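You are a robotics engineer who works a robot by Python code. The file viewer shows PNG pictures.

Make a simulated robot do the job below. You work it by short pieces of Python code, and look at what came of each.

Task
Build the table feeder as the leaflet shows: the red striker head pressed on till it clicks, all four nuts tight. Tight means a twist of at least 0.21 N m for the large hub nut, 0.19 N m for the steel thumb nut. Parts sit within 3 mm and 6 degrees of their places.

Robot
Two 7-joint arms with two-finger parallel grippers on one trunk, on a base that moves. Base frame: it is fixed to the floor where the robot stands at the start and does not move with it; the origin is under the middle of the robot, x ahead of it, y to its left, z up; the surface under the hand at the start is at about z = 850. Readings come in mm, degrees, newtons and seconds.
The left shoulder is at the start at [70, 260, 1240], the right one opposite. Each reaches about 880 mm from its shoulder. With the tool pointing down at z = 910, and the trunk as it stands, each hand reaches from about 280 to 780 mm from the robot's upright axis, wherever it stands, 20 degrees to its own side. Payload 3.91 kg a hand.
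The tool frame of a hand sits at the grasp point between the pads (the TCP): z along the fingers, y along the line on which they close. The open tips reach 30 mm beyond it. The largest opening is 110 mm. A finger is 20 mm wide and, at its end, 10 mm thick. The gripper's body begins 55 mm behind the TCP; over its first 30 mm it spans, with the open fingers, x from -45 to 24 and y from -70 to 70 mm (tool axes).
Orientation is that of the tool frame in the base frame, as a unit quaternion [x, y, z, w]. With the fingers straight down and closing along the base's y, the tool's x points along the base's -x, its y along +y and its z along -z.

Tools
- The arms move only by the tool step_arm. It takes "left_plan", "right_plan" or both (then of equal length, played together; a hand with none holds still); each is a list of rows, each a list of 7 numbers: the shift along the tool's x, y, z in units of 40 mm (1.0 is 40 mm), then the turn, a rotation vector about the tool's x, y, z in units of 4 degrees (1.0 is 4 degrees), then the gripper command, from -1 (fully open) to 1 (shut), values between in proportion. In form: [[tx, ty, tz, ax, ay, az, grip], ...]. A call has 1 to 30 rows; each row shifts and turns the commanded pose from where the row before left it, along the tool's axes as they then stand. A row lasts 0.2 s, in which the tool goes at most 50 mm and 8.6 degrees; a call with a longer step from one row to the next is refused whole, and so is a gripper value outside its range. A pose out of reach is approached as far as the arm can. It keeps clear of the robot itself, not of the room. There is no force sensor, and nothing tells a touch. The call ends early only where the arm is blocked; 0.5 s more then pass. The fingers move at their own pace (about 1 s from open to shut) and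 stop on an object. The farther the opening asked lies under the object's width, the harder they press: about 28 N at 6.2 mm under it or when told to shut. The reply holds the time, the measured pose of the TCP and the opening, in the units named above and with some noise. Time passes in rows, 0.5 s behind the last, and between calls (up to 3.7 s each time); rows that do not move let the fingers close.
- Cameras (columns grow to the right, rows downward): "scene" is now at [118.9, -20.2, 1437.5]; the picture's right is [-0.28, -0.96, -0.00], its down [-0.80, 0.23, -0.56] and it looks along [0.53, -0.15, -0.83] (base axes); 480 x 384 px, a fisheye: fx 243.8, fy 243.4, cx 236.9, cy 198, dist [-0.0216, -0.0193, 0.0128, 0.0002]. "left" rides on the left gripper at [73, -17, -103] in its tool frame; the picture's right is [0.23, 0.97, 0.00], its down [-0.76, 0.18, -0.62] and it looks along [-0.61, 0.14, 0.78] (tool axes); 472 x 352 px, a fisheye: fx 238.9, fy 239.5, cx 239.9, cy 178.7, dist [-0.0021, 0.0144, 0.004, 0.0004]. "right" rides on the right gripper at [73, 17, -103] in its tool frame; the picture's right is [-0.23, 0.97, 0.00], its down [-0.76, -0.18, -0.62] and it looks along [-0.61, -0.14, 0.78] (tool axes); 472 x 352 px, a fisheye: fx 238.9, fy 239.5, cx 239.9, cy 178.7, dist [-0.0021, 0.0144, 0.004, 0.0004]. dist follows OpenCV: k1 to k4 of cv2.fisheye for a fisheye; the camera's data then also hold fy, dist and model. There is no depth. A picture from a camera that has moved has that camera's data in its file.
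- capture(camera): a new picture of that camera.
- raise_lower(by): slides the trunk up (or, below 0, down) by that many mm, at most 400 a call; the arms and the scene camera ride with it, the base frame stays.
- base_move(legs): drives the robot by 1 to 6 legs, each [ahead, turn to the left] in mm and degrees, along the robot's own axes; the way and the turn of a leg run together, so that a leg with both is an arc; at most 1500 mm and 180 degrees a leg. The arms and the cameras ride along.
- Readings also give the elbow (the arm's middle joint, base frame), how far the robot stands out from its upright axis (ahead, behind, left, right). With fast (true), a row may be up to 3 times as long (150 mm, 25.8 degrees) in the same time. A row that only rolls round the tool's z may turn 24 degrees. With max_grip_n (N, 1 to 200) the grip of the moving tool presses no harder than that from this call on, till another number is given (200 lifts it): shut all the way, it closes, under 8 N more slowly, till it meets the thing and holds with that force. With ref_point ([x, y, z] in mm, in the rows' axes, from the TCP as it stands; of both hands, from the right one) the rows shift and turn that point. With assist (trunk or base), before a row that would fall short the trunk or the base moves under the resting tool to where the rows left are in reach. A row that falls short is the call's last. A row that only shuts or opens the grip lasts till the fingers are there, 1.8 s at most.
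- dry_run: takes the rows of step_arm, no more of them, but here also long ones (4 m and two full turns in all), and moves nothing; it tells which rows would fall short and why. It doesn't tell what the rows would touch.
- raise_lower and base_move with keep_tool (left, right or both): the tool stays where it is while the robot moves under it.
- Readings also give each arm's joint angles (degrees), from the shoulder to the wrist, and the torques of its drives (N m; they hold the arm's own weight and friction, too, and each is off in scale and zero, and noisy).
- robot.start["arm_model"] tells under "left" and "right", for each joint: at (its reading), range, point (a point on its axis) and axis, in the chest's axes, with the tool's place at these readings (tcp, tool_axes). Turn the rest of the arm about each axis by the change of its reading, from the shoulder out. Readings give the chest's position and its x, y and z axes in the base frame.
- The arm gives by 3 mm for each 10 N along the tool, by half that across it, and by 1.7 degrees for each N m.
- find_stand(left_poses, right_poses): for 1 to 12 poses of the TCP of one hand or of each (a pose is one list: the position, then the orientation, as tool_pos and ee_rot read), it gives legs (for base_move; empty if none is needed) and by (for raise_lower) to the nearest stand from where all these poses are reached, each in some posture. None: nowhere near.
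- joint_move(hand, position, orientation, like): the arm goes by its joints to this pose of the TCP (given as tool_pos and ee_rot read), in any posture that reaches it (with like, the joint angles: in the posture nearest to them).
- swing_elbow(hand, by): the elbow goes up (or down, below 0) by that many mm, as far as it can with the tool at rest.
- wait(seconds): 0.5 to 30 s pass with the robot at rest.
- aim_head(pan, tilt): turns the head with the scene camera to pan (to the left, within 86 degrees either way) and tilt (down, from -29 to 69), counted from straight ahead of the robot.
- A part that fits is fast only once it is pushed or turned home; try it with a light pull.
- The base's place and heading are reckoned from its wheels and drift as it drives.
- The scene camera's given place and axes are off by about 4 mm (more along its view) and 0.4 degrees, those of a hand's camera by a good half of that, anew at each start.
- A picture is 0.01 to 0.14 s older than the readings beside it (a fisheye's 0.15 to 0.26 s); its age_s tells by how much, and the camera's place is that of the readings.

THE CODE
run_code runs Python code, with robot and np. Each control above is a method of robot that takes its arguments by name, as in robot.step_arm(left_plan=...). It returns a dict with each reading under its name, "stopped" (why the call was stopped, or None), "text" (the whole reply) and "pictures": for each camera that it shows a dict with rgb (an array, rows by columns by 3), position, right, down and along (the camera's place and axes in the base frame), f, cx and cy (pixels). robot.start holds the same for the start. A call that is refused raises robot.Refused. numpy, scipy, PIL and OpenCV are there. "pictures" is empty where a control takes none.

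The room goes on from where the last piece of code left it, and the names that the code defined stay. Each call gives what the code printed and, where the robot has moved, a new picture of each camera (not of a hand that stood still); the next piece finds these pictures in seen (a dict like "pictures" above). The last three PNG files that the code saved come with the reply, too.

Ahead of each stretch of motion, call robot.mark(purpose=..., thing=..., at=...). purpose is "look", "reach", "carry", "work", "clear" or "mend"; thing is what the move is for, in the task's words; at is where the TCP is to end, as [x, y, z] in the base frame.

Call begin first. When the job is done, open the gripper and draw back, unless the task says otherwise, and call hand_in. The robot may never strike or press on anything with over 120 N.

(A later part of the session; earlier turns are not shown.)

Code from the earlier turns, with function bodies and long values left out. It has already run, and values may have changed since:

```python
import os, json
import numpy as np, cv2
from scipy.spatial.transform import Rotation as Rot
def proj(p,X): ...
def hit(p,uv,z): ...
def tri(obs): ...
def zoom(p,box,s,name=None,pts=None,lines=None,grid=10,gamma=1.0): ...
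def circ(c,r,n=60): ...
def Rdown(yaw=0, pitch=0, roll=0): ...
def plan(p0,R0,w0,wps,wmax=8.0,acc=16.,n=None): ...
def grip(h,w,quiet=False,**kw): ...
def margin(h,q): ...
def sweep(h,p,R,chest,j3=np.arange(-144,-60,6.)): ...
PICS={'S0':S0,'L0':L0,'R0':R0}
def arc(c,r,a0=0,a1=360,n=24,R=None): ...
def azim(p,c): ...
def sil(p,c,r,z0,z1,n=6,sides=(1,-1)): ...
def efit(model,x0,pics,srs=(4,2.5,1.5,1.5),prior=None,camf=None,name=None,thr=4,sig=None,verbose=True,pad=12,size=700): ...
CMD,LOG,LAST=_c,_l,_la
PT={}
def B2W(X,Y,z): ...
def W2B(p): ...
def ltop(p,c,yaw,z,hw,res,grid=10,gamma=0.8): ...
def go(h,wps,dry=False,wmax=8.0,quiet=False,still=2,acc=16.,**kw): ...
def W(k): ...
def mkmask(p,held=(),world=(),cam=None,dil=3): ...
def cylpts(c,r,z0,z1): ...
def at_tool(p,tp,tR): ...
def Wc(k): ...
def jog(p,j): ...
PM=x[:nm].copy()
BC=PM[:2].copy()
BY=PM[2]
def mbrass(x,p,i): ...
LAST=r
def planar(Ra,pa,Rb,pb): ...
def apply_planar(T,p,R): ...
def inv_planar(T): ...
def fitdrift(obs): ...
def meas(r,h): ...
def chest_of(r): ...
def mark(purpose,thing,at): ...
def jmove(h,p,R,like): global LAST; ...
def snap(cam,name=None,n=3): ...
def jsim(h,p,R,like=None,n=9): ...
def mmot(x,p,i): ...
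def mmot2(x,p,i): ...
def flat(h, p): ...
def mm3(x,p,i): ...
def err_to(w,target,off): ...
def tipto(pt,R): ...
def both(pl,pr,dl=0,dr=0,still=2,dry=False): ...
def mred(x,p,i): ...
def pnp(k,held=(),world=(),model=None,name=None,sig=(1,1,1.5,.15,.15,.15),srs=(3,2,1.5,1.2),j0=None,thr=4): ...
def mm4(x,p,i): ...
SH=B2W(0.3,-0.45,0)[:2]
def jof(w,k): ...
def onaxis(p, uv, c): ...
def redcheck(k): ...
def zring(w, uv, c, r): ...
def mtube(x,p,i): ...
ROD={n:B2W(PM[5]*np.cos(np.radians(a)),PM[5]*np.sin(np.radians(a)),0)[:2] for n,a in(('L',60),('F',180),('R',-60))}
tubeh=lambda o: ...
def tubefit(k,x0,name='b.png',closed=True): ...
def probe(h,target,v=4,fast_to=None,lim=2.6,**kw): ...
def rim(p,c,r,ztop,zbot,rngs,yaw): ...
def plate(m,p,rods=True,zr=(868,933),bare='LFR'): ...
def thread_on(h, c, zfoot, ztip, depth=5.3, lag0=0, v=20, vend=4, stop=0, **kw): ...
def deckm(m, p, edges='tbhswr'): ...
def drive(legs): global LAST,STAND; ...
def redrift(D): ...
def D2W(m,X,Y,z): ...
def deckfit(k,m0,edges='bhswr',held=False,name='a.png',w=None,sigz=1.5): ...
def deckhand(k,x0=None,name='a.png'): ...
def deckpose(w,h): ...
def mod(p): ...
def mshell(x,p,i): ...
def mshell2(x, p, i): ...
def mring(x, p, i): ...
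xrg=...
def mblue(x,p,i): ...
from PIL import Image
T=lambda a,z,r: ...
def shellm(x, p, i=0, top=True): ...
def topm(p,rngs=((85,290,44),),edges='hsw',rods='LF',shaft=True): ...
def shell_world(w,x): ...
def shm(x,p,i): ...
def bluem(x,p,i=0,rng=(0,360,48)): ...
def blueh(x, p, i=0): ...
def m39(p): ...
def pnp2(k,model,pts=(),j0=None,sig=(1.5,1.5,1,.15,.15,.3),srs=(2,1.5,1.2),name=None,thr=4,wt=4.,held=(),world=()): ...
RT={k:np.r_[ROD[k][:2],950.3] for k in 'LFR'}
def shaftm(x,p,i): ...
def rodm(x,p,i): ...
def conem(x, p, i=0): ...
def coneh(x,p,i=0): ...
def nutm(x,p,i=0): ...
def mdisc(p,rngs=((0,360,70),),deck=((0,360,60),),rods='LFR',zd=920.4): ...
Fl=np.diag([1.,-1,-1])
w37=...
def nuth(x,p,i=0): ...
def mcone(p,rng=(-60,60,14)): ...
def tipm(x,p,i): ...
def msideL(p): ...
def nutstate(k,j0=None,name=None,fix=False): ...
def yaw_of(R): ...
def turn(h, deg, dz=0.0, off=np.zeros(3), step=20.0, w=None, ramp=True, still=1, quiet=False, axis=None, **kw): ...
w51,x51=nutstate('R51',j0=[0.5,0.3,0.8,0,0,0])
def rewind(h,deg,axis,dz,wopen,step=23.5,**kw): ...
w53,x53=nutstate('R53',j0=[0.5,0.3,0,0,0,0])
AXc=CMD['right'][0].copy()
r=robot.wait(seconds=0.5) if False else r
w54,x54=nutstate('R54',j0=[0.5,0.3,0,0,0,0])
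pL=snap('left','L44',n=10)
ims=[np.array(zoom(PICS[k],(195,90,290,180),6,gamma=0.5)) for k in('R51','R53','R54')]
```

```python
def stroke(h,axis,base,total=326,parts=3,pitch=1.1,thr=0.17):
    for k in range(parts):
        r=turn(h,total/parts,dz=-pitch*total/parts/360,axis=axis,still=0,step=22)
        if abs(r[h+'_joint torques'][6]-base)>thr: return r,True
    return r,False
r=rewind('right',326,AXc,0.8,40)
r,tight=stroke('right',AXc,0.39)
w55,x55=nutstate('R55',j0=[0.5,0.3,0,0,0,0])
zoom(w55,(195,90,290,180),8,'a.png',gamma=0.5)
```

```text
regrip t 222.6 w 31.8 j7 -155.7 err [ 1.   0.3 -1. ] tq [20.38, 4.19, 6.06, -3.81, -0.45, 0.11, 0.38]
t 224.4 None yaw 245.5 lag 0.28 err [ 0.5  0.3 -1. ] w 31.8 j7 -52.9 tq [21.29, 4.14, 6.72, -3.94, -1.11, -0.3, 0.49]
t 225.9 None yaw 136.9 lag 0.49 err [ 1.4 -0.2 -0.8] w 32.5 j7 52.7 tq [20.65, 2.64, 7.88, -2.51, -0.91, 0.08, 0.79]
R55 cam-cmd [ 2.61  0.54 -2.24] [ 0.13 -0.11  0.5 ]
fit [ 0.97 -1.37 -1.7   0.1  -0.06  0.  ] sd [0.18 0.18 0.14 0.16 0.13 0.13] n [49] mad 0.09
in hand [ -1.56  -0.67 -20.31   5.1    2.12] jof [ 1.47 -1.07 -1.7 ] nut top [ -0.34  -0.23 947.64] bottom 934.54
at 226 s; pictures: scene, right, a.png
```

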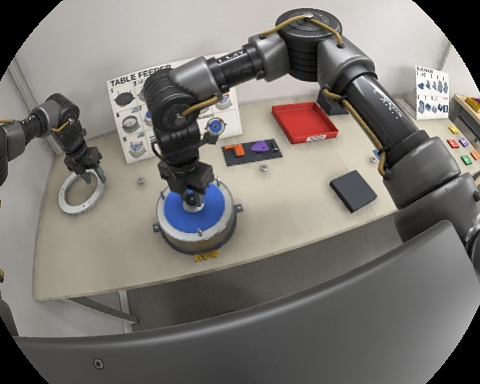

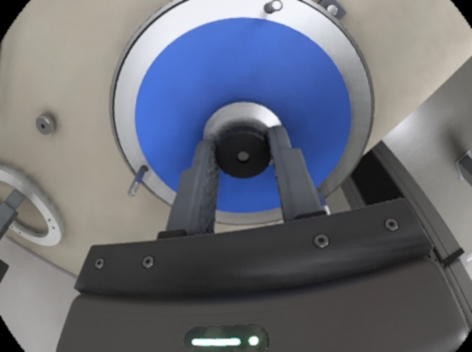

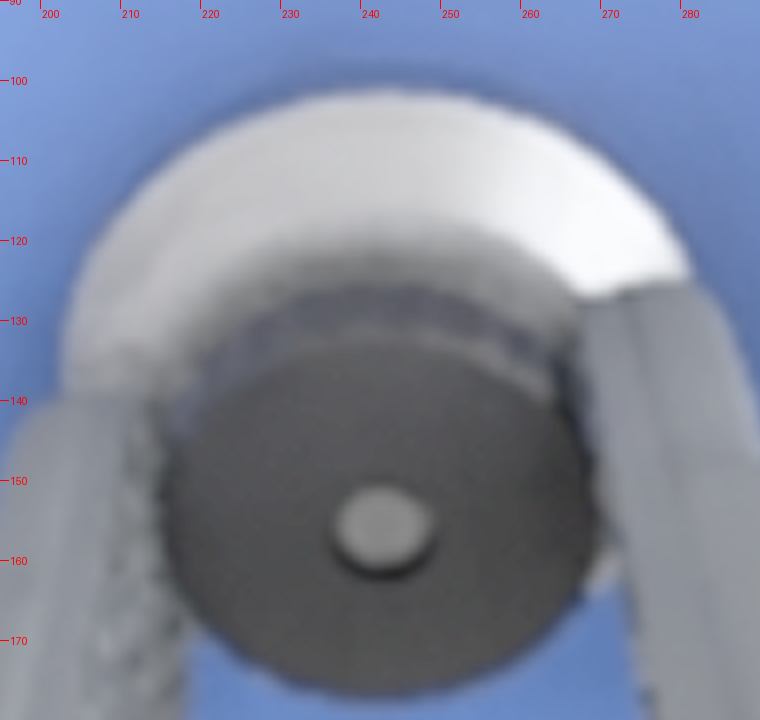

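```python
cm=np.array([585,-390.])
ims=[ltop(w_,cm,BY,870,100,0.3,grid=20) for w_ in (w53,w37,W('S11'))]
Image.fromarray(np.hstack(ims)).save('a.png')
zoom(w53,(10,150,135,245),10,'b.png',gamma=0.7)
print({k:(PT[k].round(1),W2B(PT[k]).round(1)) for k in('orR','orP','puR','puP','nut1','nut2','nut3')})
print([k for k in PICS if k[0] in 'RL'])
```

```text
{'orR': (array([ 593.6, -338.1,  870.2]), array([ 191.1, -176.3])), 'orP': (array([ 615.8, -341.7,  870.1]), array([ 213.5, -174.2])), 'puR': (array([ 570.9, -418.4,  870.1]), array([ 189.4, -259.7])), 'puP': (array([ 593.3, -418.7,  869.9]), array([ 211.1, -254.3])), 'nut1': (array([662.3, -15.3, 863.3]), array([176. , 153.4])), 'nut2': (array([ 505.4, -372.8,  862.5]), array([ 114.5, -232.1])), 'nut3': (array([ 343.5, -759.5,  862.2]), array([  55.5, -647.2]))}
['L0', 'R0', 'L1', 'R1', 'L2', 'L3', 'L3b', 'L4', 'L5', 'L6', 'L7', 'L8', 'L9', 'L10', 'L11', 'L12', 'L13', 'L14', 'R2', 'L15', 'R3', 'R4', 'R5', 'R6', 'R6b', 'R7', 'L16', 'L17', 'R8', 'R9', 'L18', 'L19', 'R10', 'L20', 'R11', 'R12', 'R13', 'R14', 'R15', 'R16', 'L21', 'R17', 'L22', 'L23', 'R18', 'R19', 'L24', 'R20', 'R21', 'R22', 'R23', 'L25', 'R24', 'R25', 'R26', 'R27', 'R28', 'R29', 'R30', 'R31', 'R32', 'R33', 'R34', 'R35', 'L26', 'L27', 'R36', 'L28', 'L29', 'L30', 'L31', 'L32', 'L33', 'R37', 'R38', 'L34', 'R39', 'R40', 'L35', 'R41', 'L36', 'R42', 'L37', 'R43', 'L38', 'R44', 'L39', 'R45', 'L40', 'R46', 'L41', 'R47', 'R48', 'R49', 'R50', 'R51', 'L42', 'R52', 'R53', 'L43', 'R54', 'L44', 'R55']
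at 226 s; pictures: a.png, b.png
```

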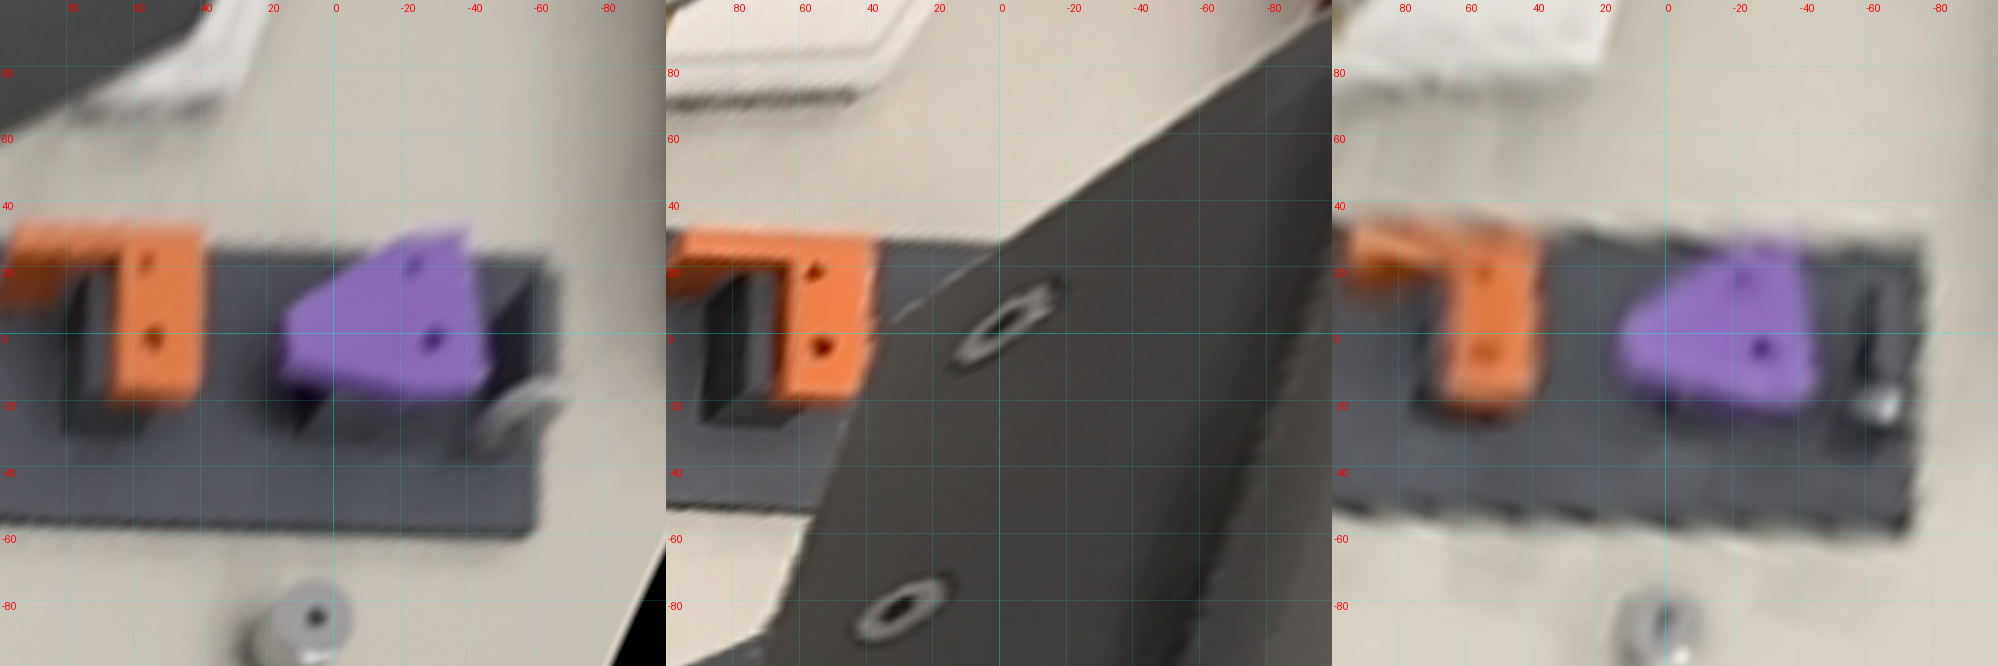

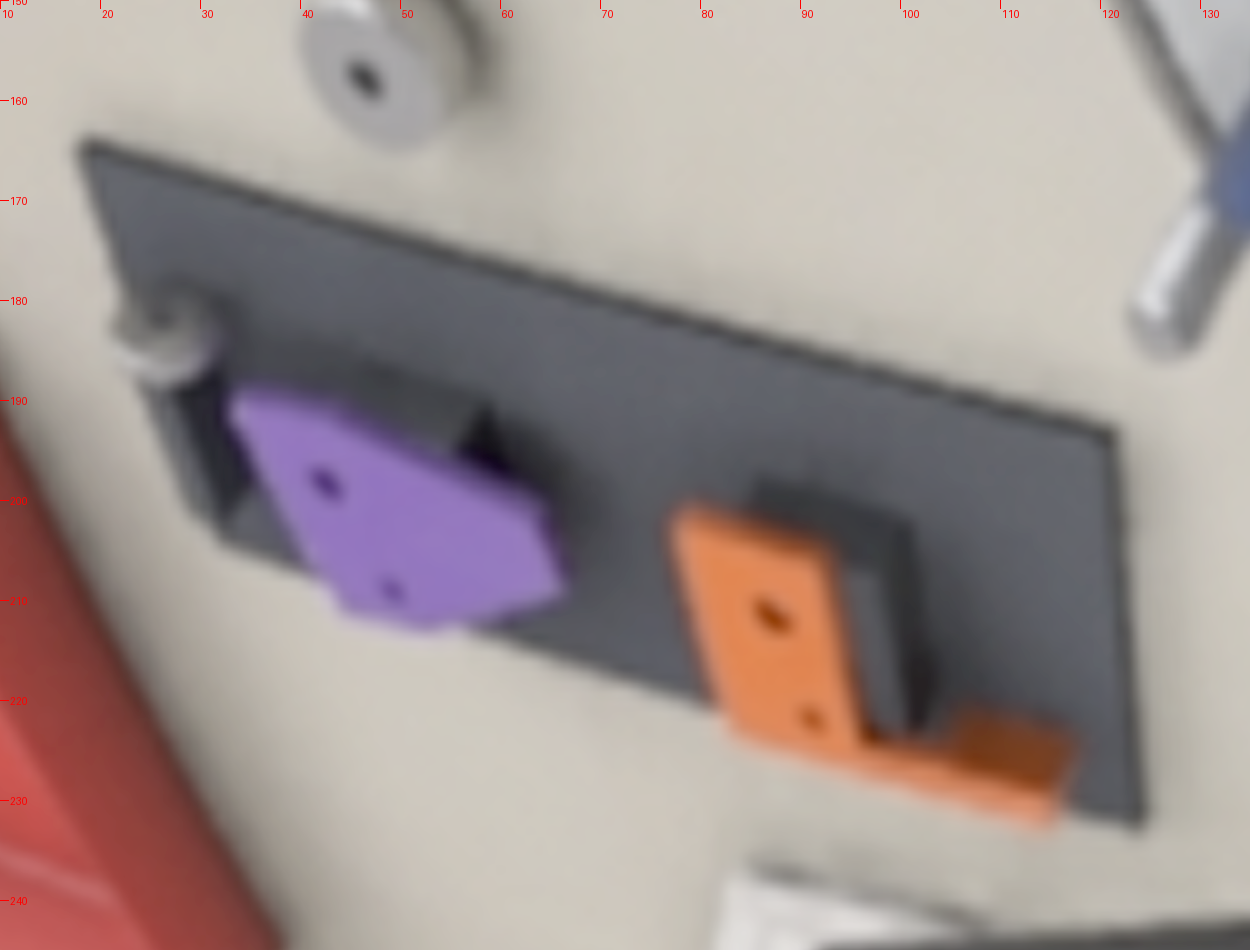

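```python
w=Wc('L44'); w['mask']=mkmask(w,cam=w)
def ringm(x,p,i=0,holes=(0,1,2)):
    # cx,cy,ztop,Ro,Ri,az of a hole,r hole
    c=np.array(x[:3]); E=rim(p,c,x[3],x[2],x[2],((0,360,70),),0)
    P,T=arc(c,x[4],0,360,60); E.append((P,T))
    for k in holes:
        a=np.radians(x[5]+120*k); E.append(arc(c+85.5*np.array([np.cos(a),np.sin(a),0]),x[6],0,360,10))
    return E
xr44=efit(ringm,xrg,[w],sig=[3,3,.5,.5,.5,2,.2],srs=(5,3,2,1.5,1.2),name='a.png',thr=4)
zoom(w,(20,0,280,220),5,'b.png',gamma=1.0,lines=[circ([xr44[0],xr44[1],849.5],74.5),circ([xr44[0],xr44[1],849.5],79)])
print(tri([(w53,(26,184)),(W('S11'),(274.5,148))]) if False else '')
print([ (W2B(hit(w53,(26.3,183.5),z)).round(1),z) for z in (866,868,870,872)])
```

```text
fit [ 756.66  198.79  867.08   99.46   73.43 -177.91    3.36] sd [0.07 0.14 0.25 0.16 0.12 0.09 0.09] n [110] mad 0.12

[(array([ 175.9, -289.6]), 866), (array([ 173.4, -287. ]), 868), (array([ 171. , -284.3]), 870), (array([ 168.5, -281.7]), 872)]
at 226 s; pictures: a.png, b.png
```

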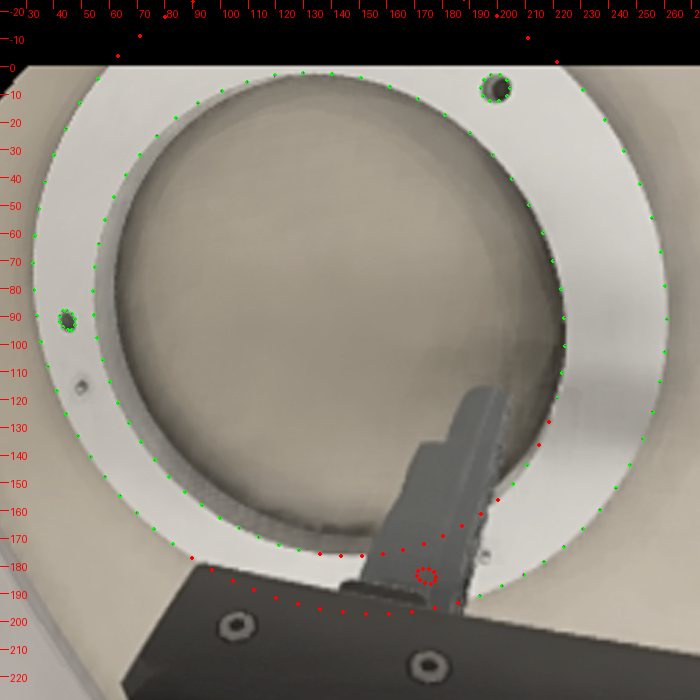

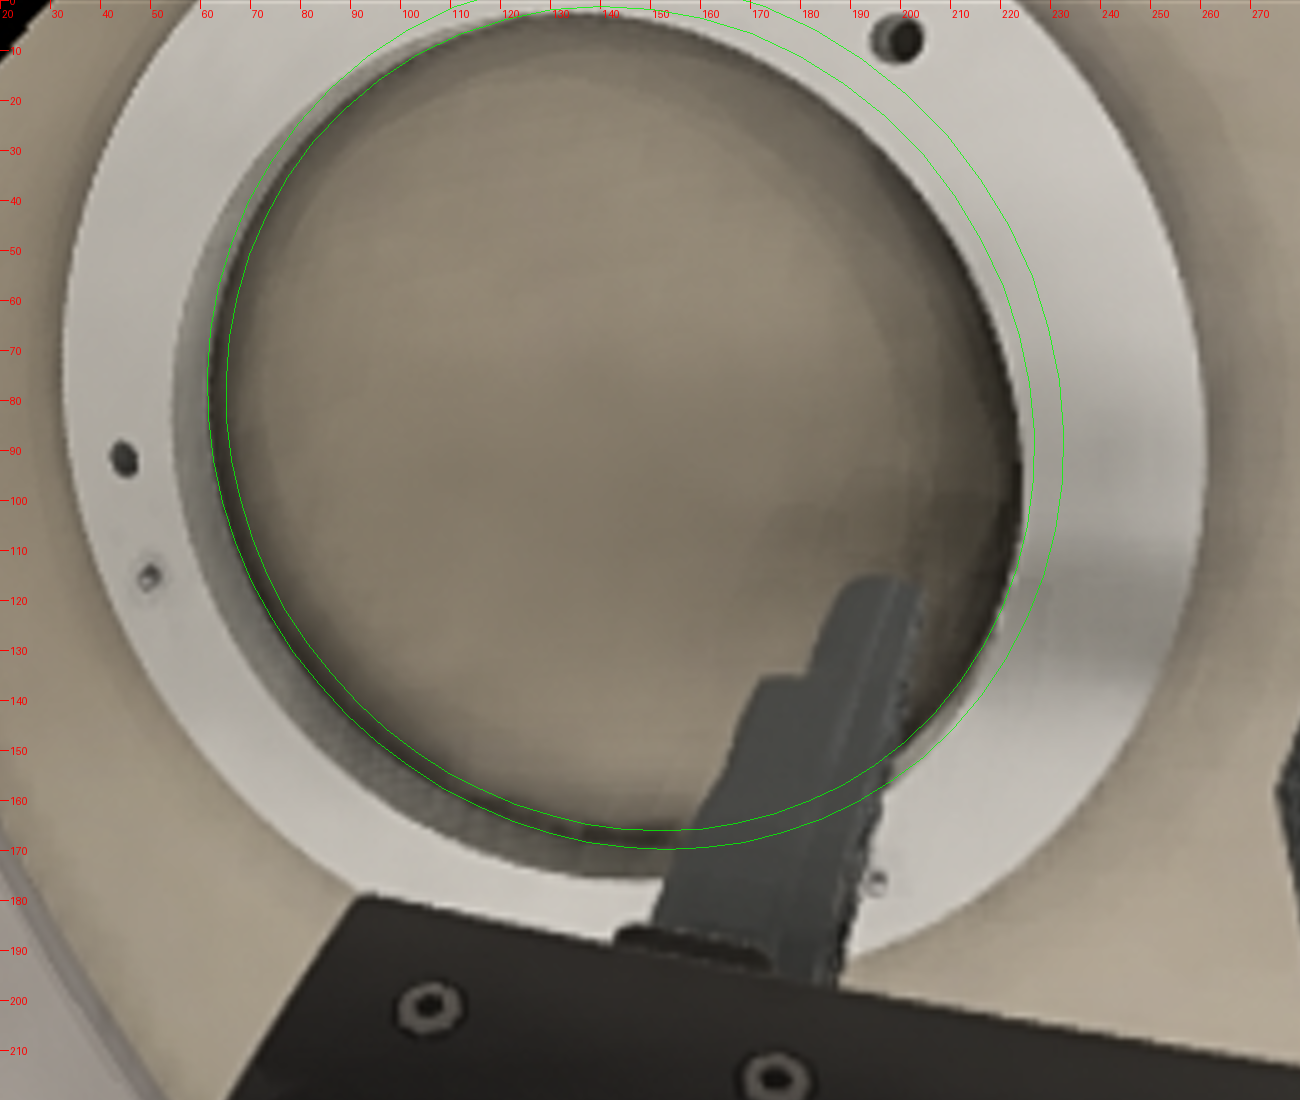

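```python
RGC=xr44[:2].copy(); azh=(xr44[5]-BY)%120; azp=azh+180; print(azh,azp)
Rrg=Rdown(BY+azp-90)
rgp=np.r_[RGC+86.1*np.array([np.cos(np.radians(BY+azp)),np.sin(np.radians(BY+azp))]),886.6]
mark('clear','hub nut',CMD['right'][0]+[0,0,30])
r=grip('right',44,quiet=True)
p0=CMD['right'][0]; wsp=B2W(174,-288,932); Rws=Rdown(BY+90)
pr=plan(*CMD['right'],[dict(p=p0+[0,0,28],v=16,b=8),dict(p=p0+(wsp-p0)*[.5,.5,0]+[0,0,28],R=Rdown(BY+112),v=46,b=40),dict(p=wsp,R=Rws,w=36,v=40)])
pl=plan(*CMD['left'],[dict(p=rgp+[0,0,14],R=Rrg,w=42,v=14,b=2),dict(p=rgp,v=4.5)])
both(pl,pr,dl=len(pr)-len(pl),dry=True)
mark('reach','white ring and steel washer',rgp)
r=both(pl,pr,dl=len(pr)-len(pl),still=1)
r=grip('left',0); rG0=r
pL=snap('left','L45'); p=snap('right','R56')
zoom(p,(180,70,320,210),7,'b.png',gamma=0.7)
```

```text
76.72148098949853 256.72148098949856
12 rows: every row is in reach
t 229.7 stopped None chest [9.6, -0.6, 1238.8]
left [717.17907221 123.50127944 883.7       ] err [ 0.8  0.8 -2.9] [-0.06  0.25 -0.22] yaw 166.5 w 42.2 
   q [93.3, 18.1, -128.1, 55.4, -59.9, 23.2, -61.7] tq [23.42, -0.94, 4.96, -1.95, -0.06, 0.03, -0.08] elb [521.3, 233.5, 1242.3]
right [ 550.9734652  -442.72111168  932.2       ] err [ 2.1 -0.8  0.2] [-0.11 -0.23  0.04] yaw 90.0 w 36.2 
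   q [98.5, 24.1, -121.8, 68.4, -65.8, 17.2, 46.3] tq [25.7, -0.14, 7.51, -3.42, -0.27, -0.05, 0.43] elb [325.8, -482.6, 1277.7]
t 230.7 stopped None chest [9.4, -0.6, 1238.8]
left [716.77578627 125.20050292 885.9       ] err [ 0.4  2.5 -0.7] [-0.06  0.25 -0.22] yaw 166.5 w 24.9 
   q [93.4, 18.1, -128.1, 55.2, -60.0, 23.3, -61.7] tq [22.82, -0.96, 4.72, -2.64, 0.17, -0.01, -0.16] elb [521.3, 233.5, 1242.3]
L45 cam-cmd [-0.69  0.65 -0.45] [-0.12  0.46 -0.14]
R56 cam-cmd [ 2.8   0.36 -1.36] [-0.12 -0.44 -0.  ]
at 231 s; pictures: scene, right, left, b.png
```

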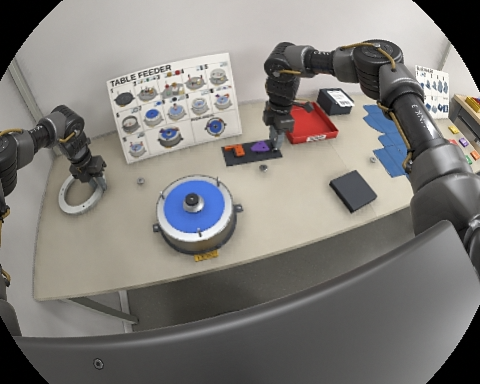

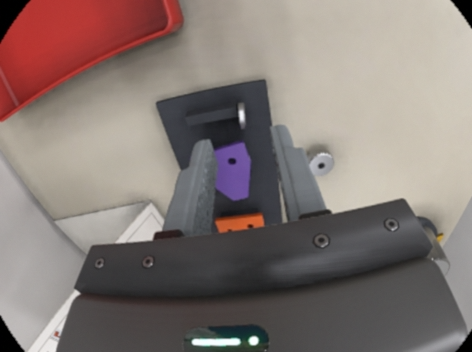

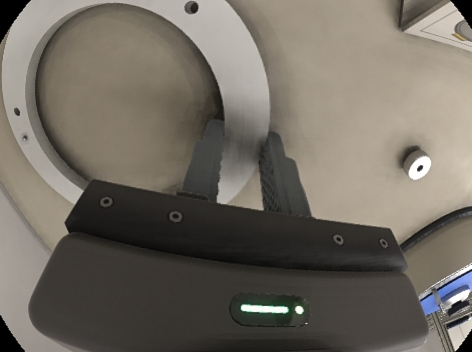

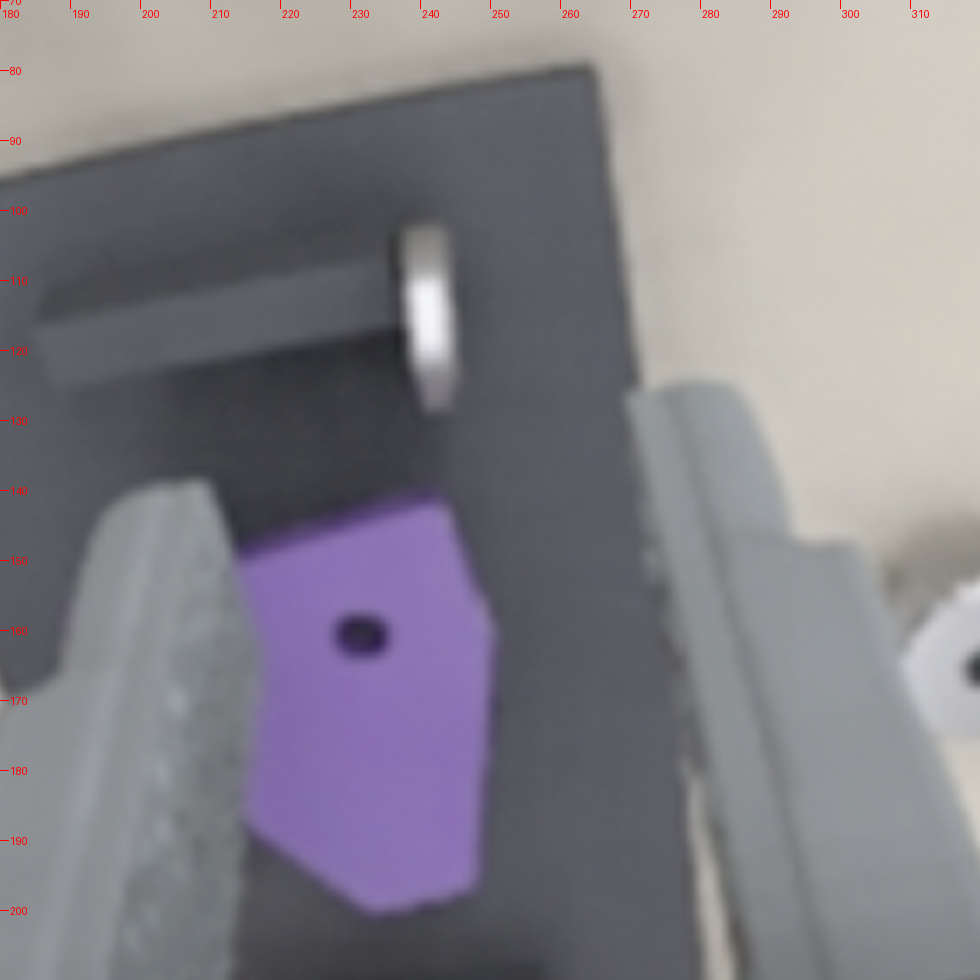

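```python
ks=[k for k in PICS if k[0]=='S']; print(ks)
wq=B2W(173,-292,862); ims=[]
cands=[]
for k in PICS:
    try:
        w_=W(k); uv=proj(w_,wq); d=np.linalg.norm(w_['position']-wq)
        if 5<uv[0]<467 and 5<uv[1]<(190 if k[0]!='S' else 300) and ((wq-w_['position'])@w_['along'])>0: cands.append((k,round(d),uv.round()))
    except Exception as e_: pass
print(cands)
f=flat('left',PICS['L45'])
def ringh(x,p,i=0):
    # cx,cy,ztop,rx,ry,yaw of the holes, Ro, Ri
    Rr=Rot.from_euler('xy',x[3:5],degrees=True).as_matrix(); c=np.array(x[:3])
    E=[arc(c,x[6],-80,-35,12,R=Rr),arc(c,x[6],65,150,20,R=Rr),arc(c,x[6],-125,-102,5,R=Rr),arc(c,x[7],-72,-30,12,R=Rr),arc(c,x[7],-30,175,40,R=Rr)]
    for a in(-30,90):
        a=np.radians(a+x[5]); E.append(arc(c+Rr@(85.5*np.array([np.cos(a),np.sin(a),0])),3.36,0,360,12,R=Rr))
    return E
xg45=efit(ringh,[0,86.1,-19.3,0,0,0,99.5,73.4],[f],sig=[3,1,1.5,1,1,2,.3,.3],srs=(5,3,2,1.5,1.2),name='a.png')
```

```text
['S0', 'S1', 'S2', 'S3', 'S4', 'S5', 'S6', 'S7', 'S8', 'S9', 'S10', 'S11', 'S12', 'S13']
[('S0', 828, array([324., 160.])), ('L0', 701, array([83., 66.])), ('R0', 501, array([268., 146.])), ('S1', 801, array([276., 154.])), ('L1', 653, array([131.,  94.])), ('R1', 558, array([335., 159.])), ('L4', 393, array([430., 156.])), ('L5', 353, array([466., 188.])), ('S2', 801, array([276., 154.])), ('S3', 721, array([309., 194.])), ('R2', 466, array([315.,  86.])), ('S4', 812, array([275., 151.])), ('S5', 810, array([275., 150.])), ('S6', 810, array([275., 150.])), ('S7', 810, array([275., 150.])), ('S8', 812, array([275., 151.])), ('S9', 812, array([275., 151.])), ('S10', 813, array([274., 151.])), ('S11', 812, array([275., 151.])), ('S12', 812, array([275., 151.])), ('S13', 813, array([274., 151.])), ('R51', 420, array([ 25., 180.])),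 ('R53', 420, array([ 25., 182.])), ('R54', 419, array([ 25., 181.])), ('R56', 182, array([246., 113.]))]
fit [ -0.76  85.96 -19.65   0.3   -0.24   0.    99.42  73.47] sd [0.09 0.1  0.2  0.1  0.1  0.06 0.13 0.09] n [101] mad 0.07
at 231 s; pictures: a.png
```

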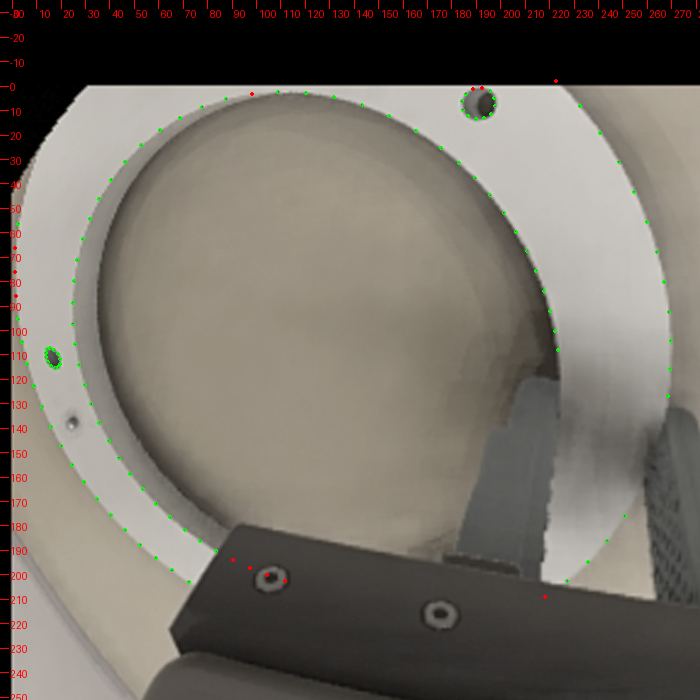

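```python
ims=[]
for k in('S0','R0','L4','R2','R54'):
    w_=W(k); u,v=proj(w_,wq); hw=9 if k=='S0' else 14
    ims.append(np.array(zoom(w_,(u-hw,v-hw,u+hw,v+hw),400/(2*hw),gamma=0.7))[:398,:398])
Image.fromarray(np.hstack(ims)).save('a.png')
# leaflet step 10 for reference
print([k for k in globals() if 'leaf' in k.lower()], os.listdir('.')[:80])
```

```text
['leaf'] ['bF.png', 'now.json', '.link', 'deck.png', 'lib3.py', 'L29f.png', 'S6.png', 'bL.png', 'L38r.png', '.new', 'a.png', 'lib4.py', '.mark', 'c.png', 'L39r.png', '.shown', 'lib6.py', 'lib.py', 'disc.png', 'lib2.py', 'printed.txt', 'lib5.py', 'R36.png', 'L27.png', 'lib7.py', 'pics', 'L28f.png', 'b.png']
at 231 s; pictures: a.png
```

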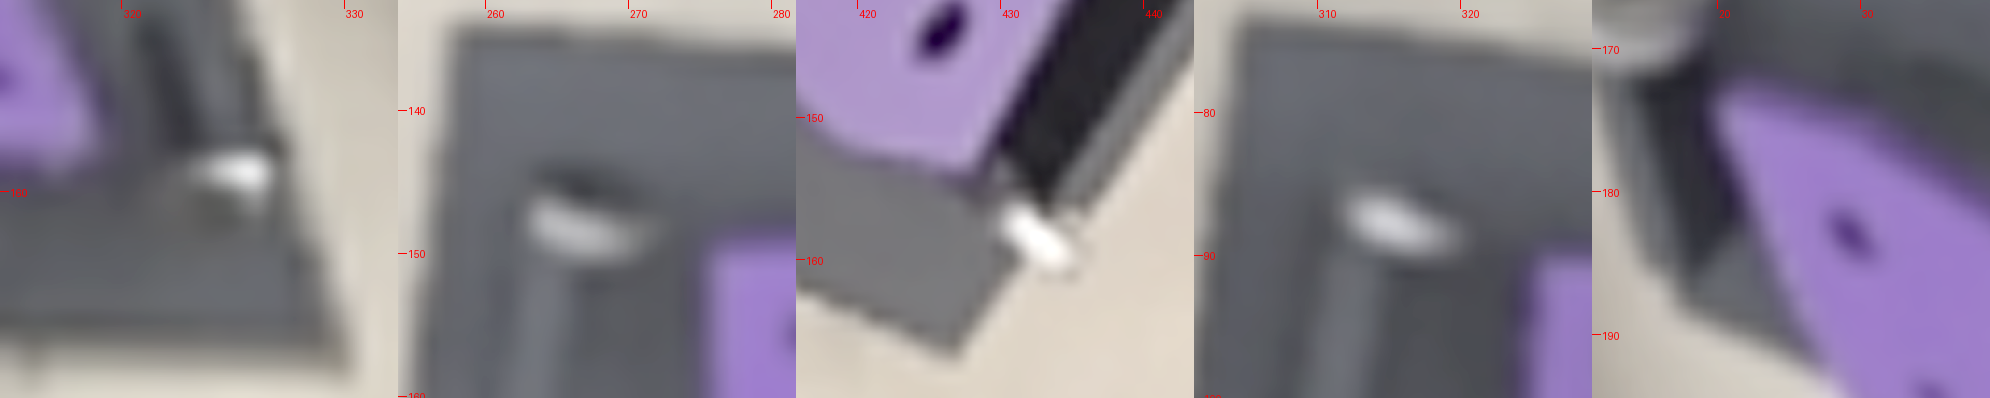

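```python
Rrg2=Rdown(BY+150); OFFG=Fl@xg45[:3]
hovg=np.r_[BC[:2],950.3+9+16.7]-Rrg2@OFFG-np.array([0.2,1.0,0])
p0=CMD['left'][0]
wps=[dict(p=p0+[0,0,12],v=6,b=3),dict(p=p0+(hovg-p0)*[.2,.2,0]+[0,0,118],R=Rdown(BY+163),v=34,b=35),dict(p=hovg+[0,0,7],R=Rrg2,v=38,b=4),dict(p=hovg,v=6)]
pl=plan(*CMD['left'],wps,acc=8)
for p_,R_,w_ in pl:
    c=p_+R_@OFFG; print(W2B(c).round(0),round(c[2]-16.7,1),end=' | ')
go('left',wps,dry=True,acc=8)
print(W2B(hovg), W2B(CMD['right'][0]), LAST['right_elbow'])
o=sweep('left',hovg,Rrg2,chest_of(LAST)); print([(q.round(0),round(float(margin('left',q)))) for q in o[:3]])
```

```text
[212. 384.] 855.6 | [212. 384.] 861.4 | [210. 380.] 868.7 | [205. 371.] 881.4 | [198. 357.] 900.1 | [188. 340.] 924.3 | [178. 321.] 949.4 | [164. 295.] 965.6 | [146. 263.] 968.0 | [128. 231.] 967.8 | [110. 199.] 967.6 | [ 92. 166.] 967.4 | [ 75. 134.] 967.2 | [ 57. 101.] 966.9 | [39. 69.] 966.7 | [24. 41.] 966.6 | [12. 21.] 966.4 | [4. 6.] 966.3 | [ 0. -1.] 964.6 | [ 0. -1.] 959.3 | 20 rows: every row is in reach
[-42.26322827 -75.84143807] [ 174. -288.] [325.8, -482.6, 1277.7]
[(array([ 103.,  -12., -102.,   95.,  -74.,   12.,  -13.]), 10), (array([ 108.,  -13., -108.,   96.,  -66.,   15.,  -11.]), 10), (array([ 113.,  -15., -114.,   97.,  -58.,   18.,   -8.]), 8)]
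at 231 s; pictures: scene
```

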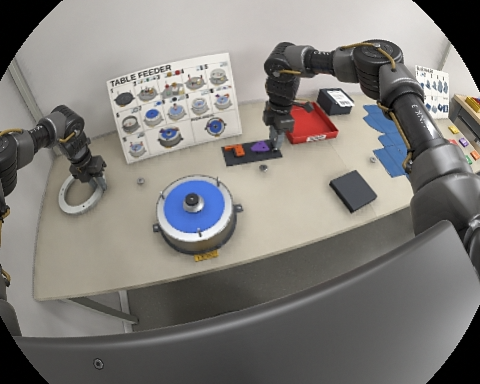

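```python
mark('carry','white ring',hovg+[0,0,-42])
r=go('left',wps,acc=8)
pL=snap('left','L46'); s=snap('scene','S14')
f=flat('left',pL); xg46=efit(ringh,xg45,[f],sig=[3,1,1.5,2,2,2,.01,.01],srs=(5,3,2,1.5,1.2),name='b.png')
w=Wc('L46')
zoom(w,(0,0,300,230),4,'a.png',gamma=0.9,pts=[RT[k] for k in 'LRF'],lines=[circ(np.r_[BC[:2],917],95.5),circ(np.r_[SH[:2],920.4],77.85)])
```

```text
t 235.2 stopped None chest [10.9, -2.2, 1240.7]
left [ 392.56471038 -179.72687905  994.3       ] err [-0.6  2.3 -1.3] [ 0.02  0.36 -0.18] yaw 149.8 w 24.9 
   q [105.6, -12.4, -105.4, 95.8, -69.5, 13.3, -12.0] tq [18.03, 2.72, 7.94, -1.33, -0.26, -0.06, -0.12] elb [453.5, 39.0, 1329.2]
L46 cam-cmd [-1.37  0.8  -0.53] [-0.24  0.25 -0.2 ]
fit [ -0.58  85.97 -19.98   0.1   -0.18  -0.13  99.43  73.46] sd [0.05 0.06 0.12 0.09 0.1  0.07 0.01 0.01] n [101] mad 0.07
at 235 s; pictures: scene, left, b.png, a.png
```

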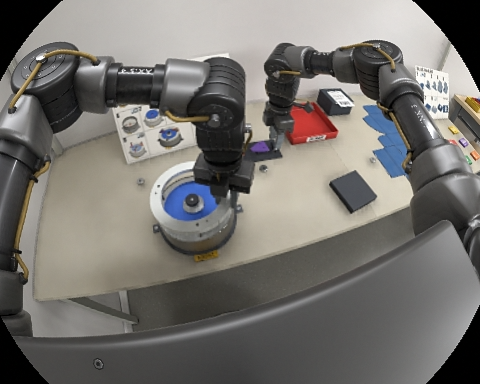

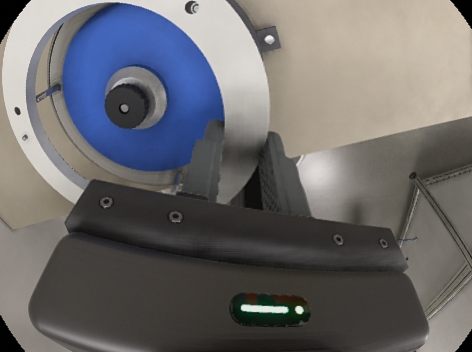

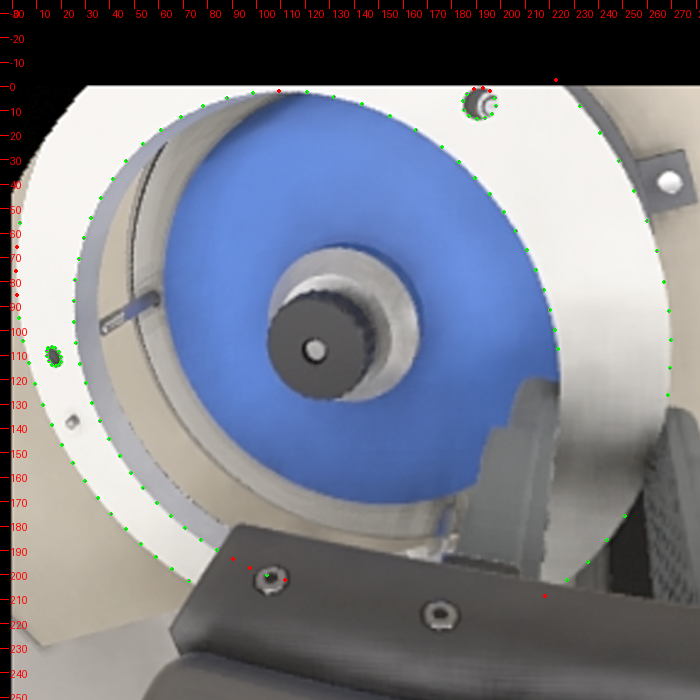

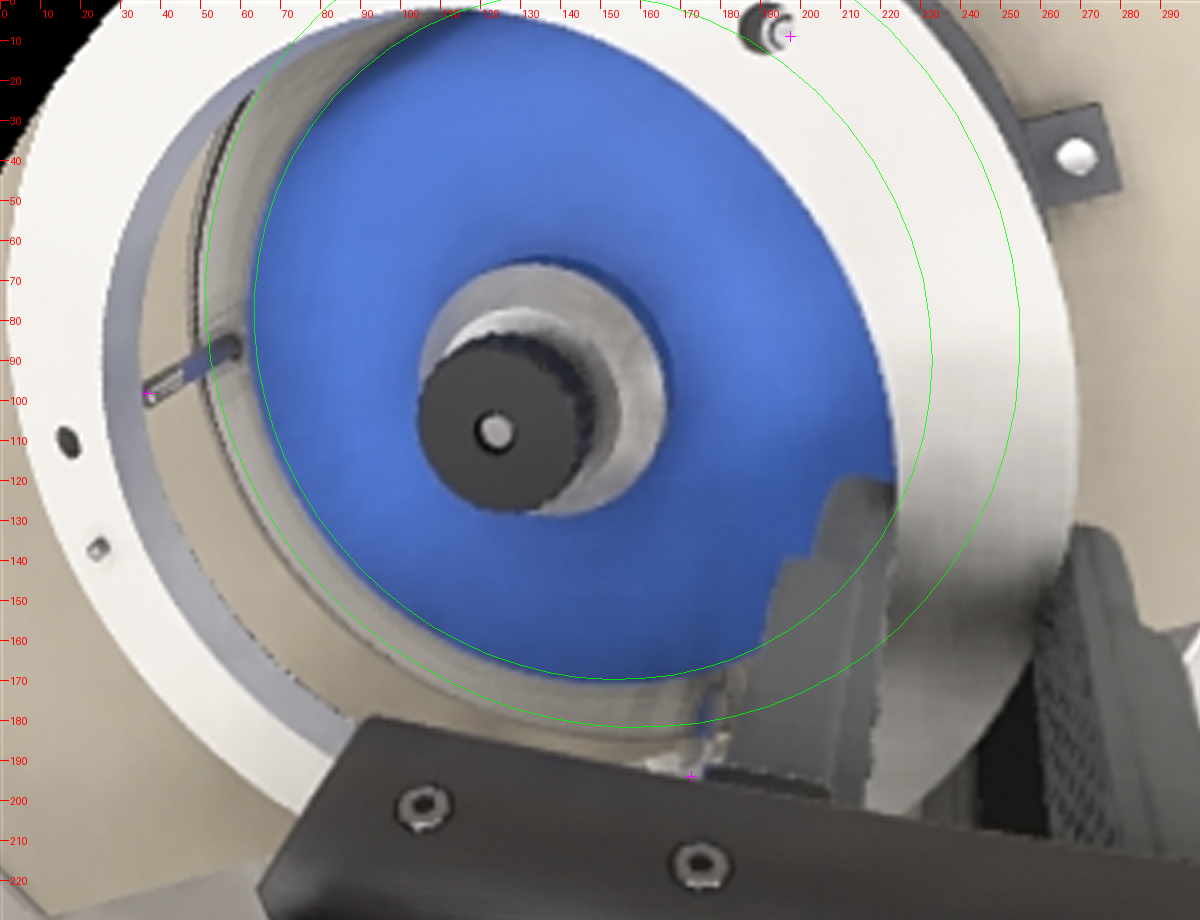

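```python
def m46(p):
    E=[arc(np.r_[BC[:2],917],95.5,BY+10,BY+52,10),arc(np.r_[BC[:2],917],95.5,BY+68,BY+165,20)]
    E+=sil(p,ROD['L'],2.6,920,936,5)+sil(p,ROD['L'],2.55,940,948,3)+[arc(B2W(0,-PM[8],PM[9]),PM[10],0,360,12)]
    az=azim(p,ROD['L']); E.append(arc(RT['L'],2.2,az+140,az+220,3))
    return E
w46=pnp2('L46',m46,j0=[-0.5,1,-1.5,0,0.2,-0.2],srs=(3,2,1.5,1.2),sig=(1.5,1.5,1.5,.15,.15,.2),name='b.png')
def ring_err(w,x):
    tp,tR=w['tool']; Rr=Rot.from_euler('xy',x[3:5],degrees=True).as_matrix(); out={}
    for k,a in(('R',-30),('L',90),('F',210)):
        a=np.radians(a+x[5]); q=tp+tR@Fl@(x[:3]+Rr@np.array([85.5*np.cos(a),85.5*np.sin(a),-16.7])); out[k]=q
        print(k,'rod-hole',(RT[k]-q).round(2))
    d=np.array([RT[k][:2]-out[k][:2] for k in 'RLF']); t=d.mean(0); rr=np.array([ROD[k][:2]-BC[:2] for k in 'RLF'])
    th=np.degrees((rr[:,0]*d[:,1]-rr[:,1]*d[:,0]).sum()/(rr**2).sum()); print('shift',t.round(2),'turn',round(th,2)); return t,th
print(jof(w46,'L46').round(2)); t,th=ring_err(w46,xg46)
a=zoom(w46,(178,-2,208,22),25,pts=[RT['R']],lines=[circ(RT['R'],2.6),circ(RT['R'],1.9)]); b=zoom(w46,(30,80,66,104),25,pts=[RT['L'],np.r_[ROD['L'][:2],917]],lines=[circ(RT['L'],2.6)])
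Image.fromarray(np.hstack([np.array(a),np.array(b)])).save('a.png')
zoom(w46,(160,160,195,200),20,'c.png',pts=[RT['F'],np.r_[ROD['F'][:2],917]],lines=[np.array([e[0][0],e[0][-1]]) for e in sil(w46,ROD['F'],2.6,915,953,4)])
```

```text
fit [ 0.06  1.34 -0.09 -0.81 -0.16 -0.21] sd [0.66 1.09 0.74 0.42 0.24 0.12] n [55] mad 0.17
[-0.44  2.34 -1.59]
R rod-hole [ 0.83 -0.12 -7.49]
L rod-hole [-0.49  0.36 -5.45]
F rod-hole [-0.23 -1.01 -5.62]
shift [ 0.04 -0.26] turn 0.54
at 235 s; pictures: b.png, a.png, c.png
```

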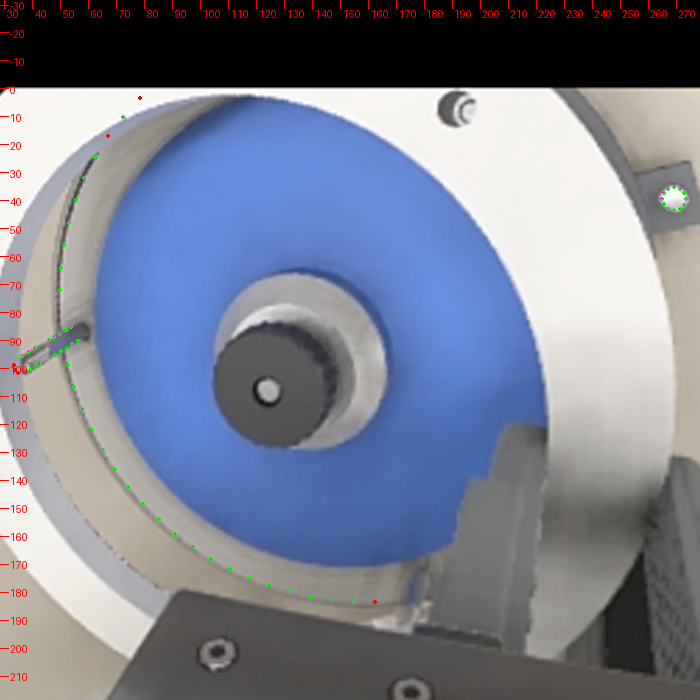

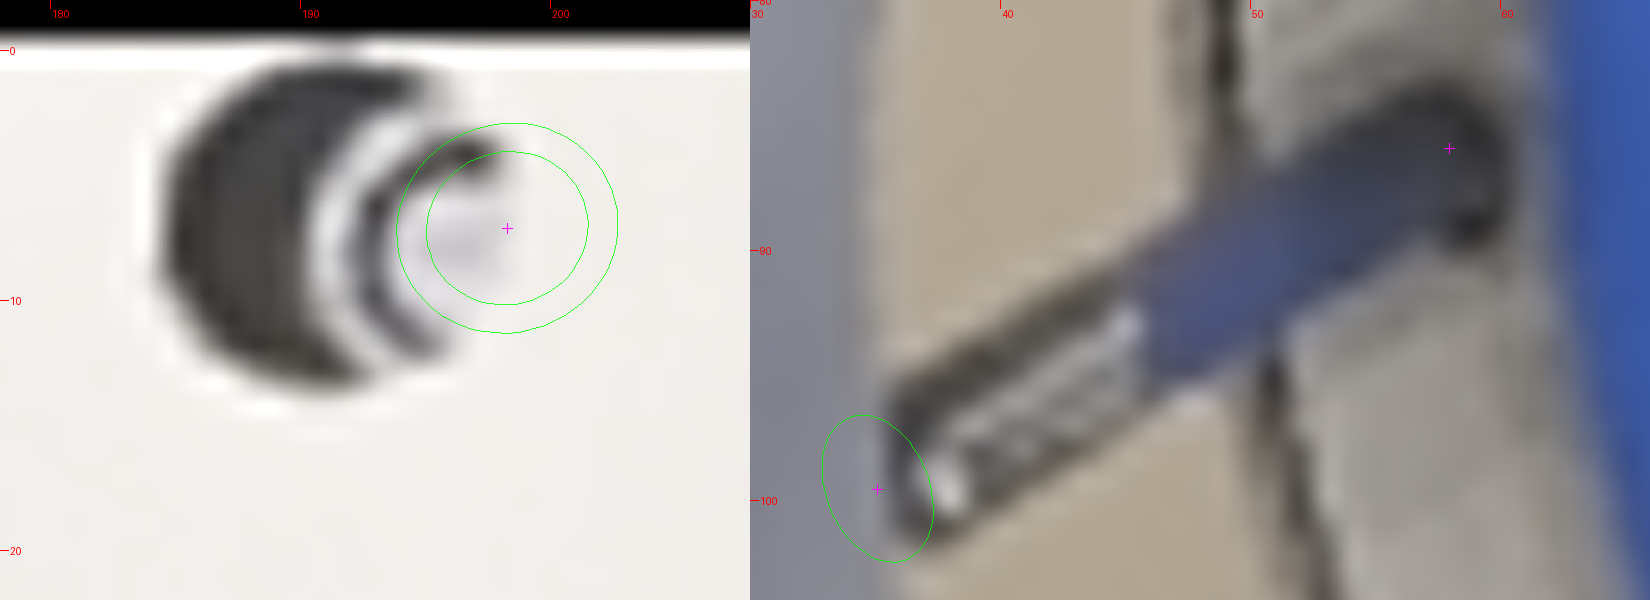

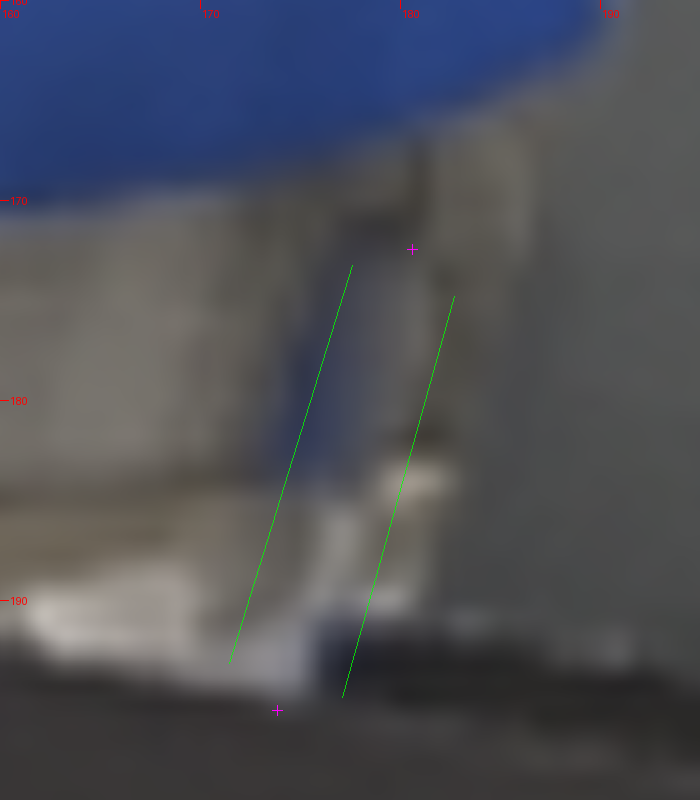

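```python
def m46b(p):
    E=[arc(np.r_[BC[:2],917],95.5,BY+20,BY+52,8),arc(np.r_[BC[:2],917],95.5,BY+68,BY+150,16)]
    E+=sil(p,ROD['L'],2.6,920,936,5)+sil(p,ROD['L'],2.55,939,946,3)
    return E
for wt in(4,10):
    w46=pnp2('L46',m46b,pts=[(RT['R'],(196.6,8.3)),(np.r_[ROD['F'][:2],928],(176.9,178.8))],j0=[-0.5,1,-1.5,0,0.2,-0.2],srs=(3,2,1.5,1.2),sig=(1.5,1.5,1.5,.15,.15,.2),wt=wt)
    print(jof(w46,'L46').round(2)); t,th=ring_err(w46,xg46)
def holebot(w,x,a):
    tp,tR=w['tool']; Rr=Rot.from_euler('xy',x[3:5],degrees=True).as_matrix(); a=np.radians(a+x[5])
    return [tp+tR@Fl@(x[:3]+Rr@np.array([85.5*np.cos(a),85.5*np.sin(a),z])) for z in(0,-16.7)]
hb=holebot(w46,xg46,-30)
a=zoom(w46,(178,-2,208,22),25,pts=[RT['R'],hb[1]],lines=[circ(RT['R'],2.6),circ(hb[0],3.36),circ(hb[1],3.36)]); b=zoom(w46,(30,80,66,104),25,pts=[RT['L'],np.r_[ROD['L'][:2],917]],lines=[circ(RT['L'],2.6)]+[np.array([e[0][0],e[0][-1]]) for e in sil(w46,ROD['L'],2.6,912,955,4)])
c_=zoom(w46,(165,166,190,196),20,pts=[RT['F'],np.r_[ROD['F'][:2],917]],lines=[np.array([e[0][0],e[0][-1]]) for e in sil(w46,ROD['F'],2.6,915,953,4)],gamma=0.7)
Image.fromarray(np.hstack([np.array(a),np.array(b),np.array(c_)])).save('a.png')
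```

```text
fit [ 0.01 -0.62 -0.8  -0.27 -0.32  0.03] sd [0.3  0.36 1.15 0.33 0.15 0.1 ] n [39] mad 0.16
pt res [array([-0.1,  0.1]), array([0.4, 1.2])]
[-0.49  0.38 -2.3 ]
R rod-hole [ 0.69  1.16 -6.8 ]
L rod-hole [-0.04  1.47 -6.21]
F rod-hole [ 0.05  0.68 -5.62]
shift [0.23 1.1 ] turn 0.3
fit [-0.25 -0.2   1.8  -1.   -0.19 -0.03] sd [0.18 0.19 0.64 0.22 0.12 0.06] n [39] mad 0.23
pt res [array([-0.,  0.]), array([0.2, 0.1])]
[-0.75  0.8   0.3 ]
R rod-hole [ 1.05  1.29 -9.49]
L rod-hole [ 0.16  1.66 -6.98]
F rod-hole [ 0.3   0.72 -7.21]
shift [0.5  1.23] turn 0.36
at 235 s; pictures: none, as the robot has not moved
```

View a.png

```text
The path a.png is not an absolute path, it should start with `/`. Maybe you meant /a.png?
```

```python
print(np.array(a).shape,np.array(b).shape,np.array(c_).shape, os.getcwd())
Image.fromarray(np.hstack([np.array(a),np.array(b),np.array(c_)])).save('ring_overlay.png')
```

```text
(600, 750, 3) (600, 900, 3) (600, 500, 3) /workdir/runs/start0
at 235 s; pictures: none, as the robot has not moved
```

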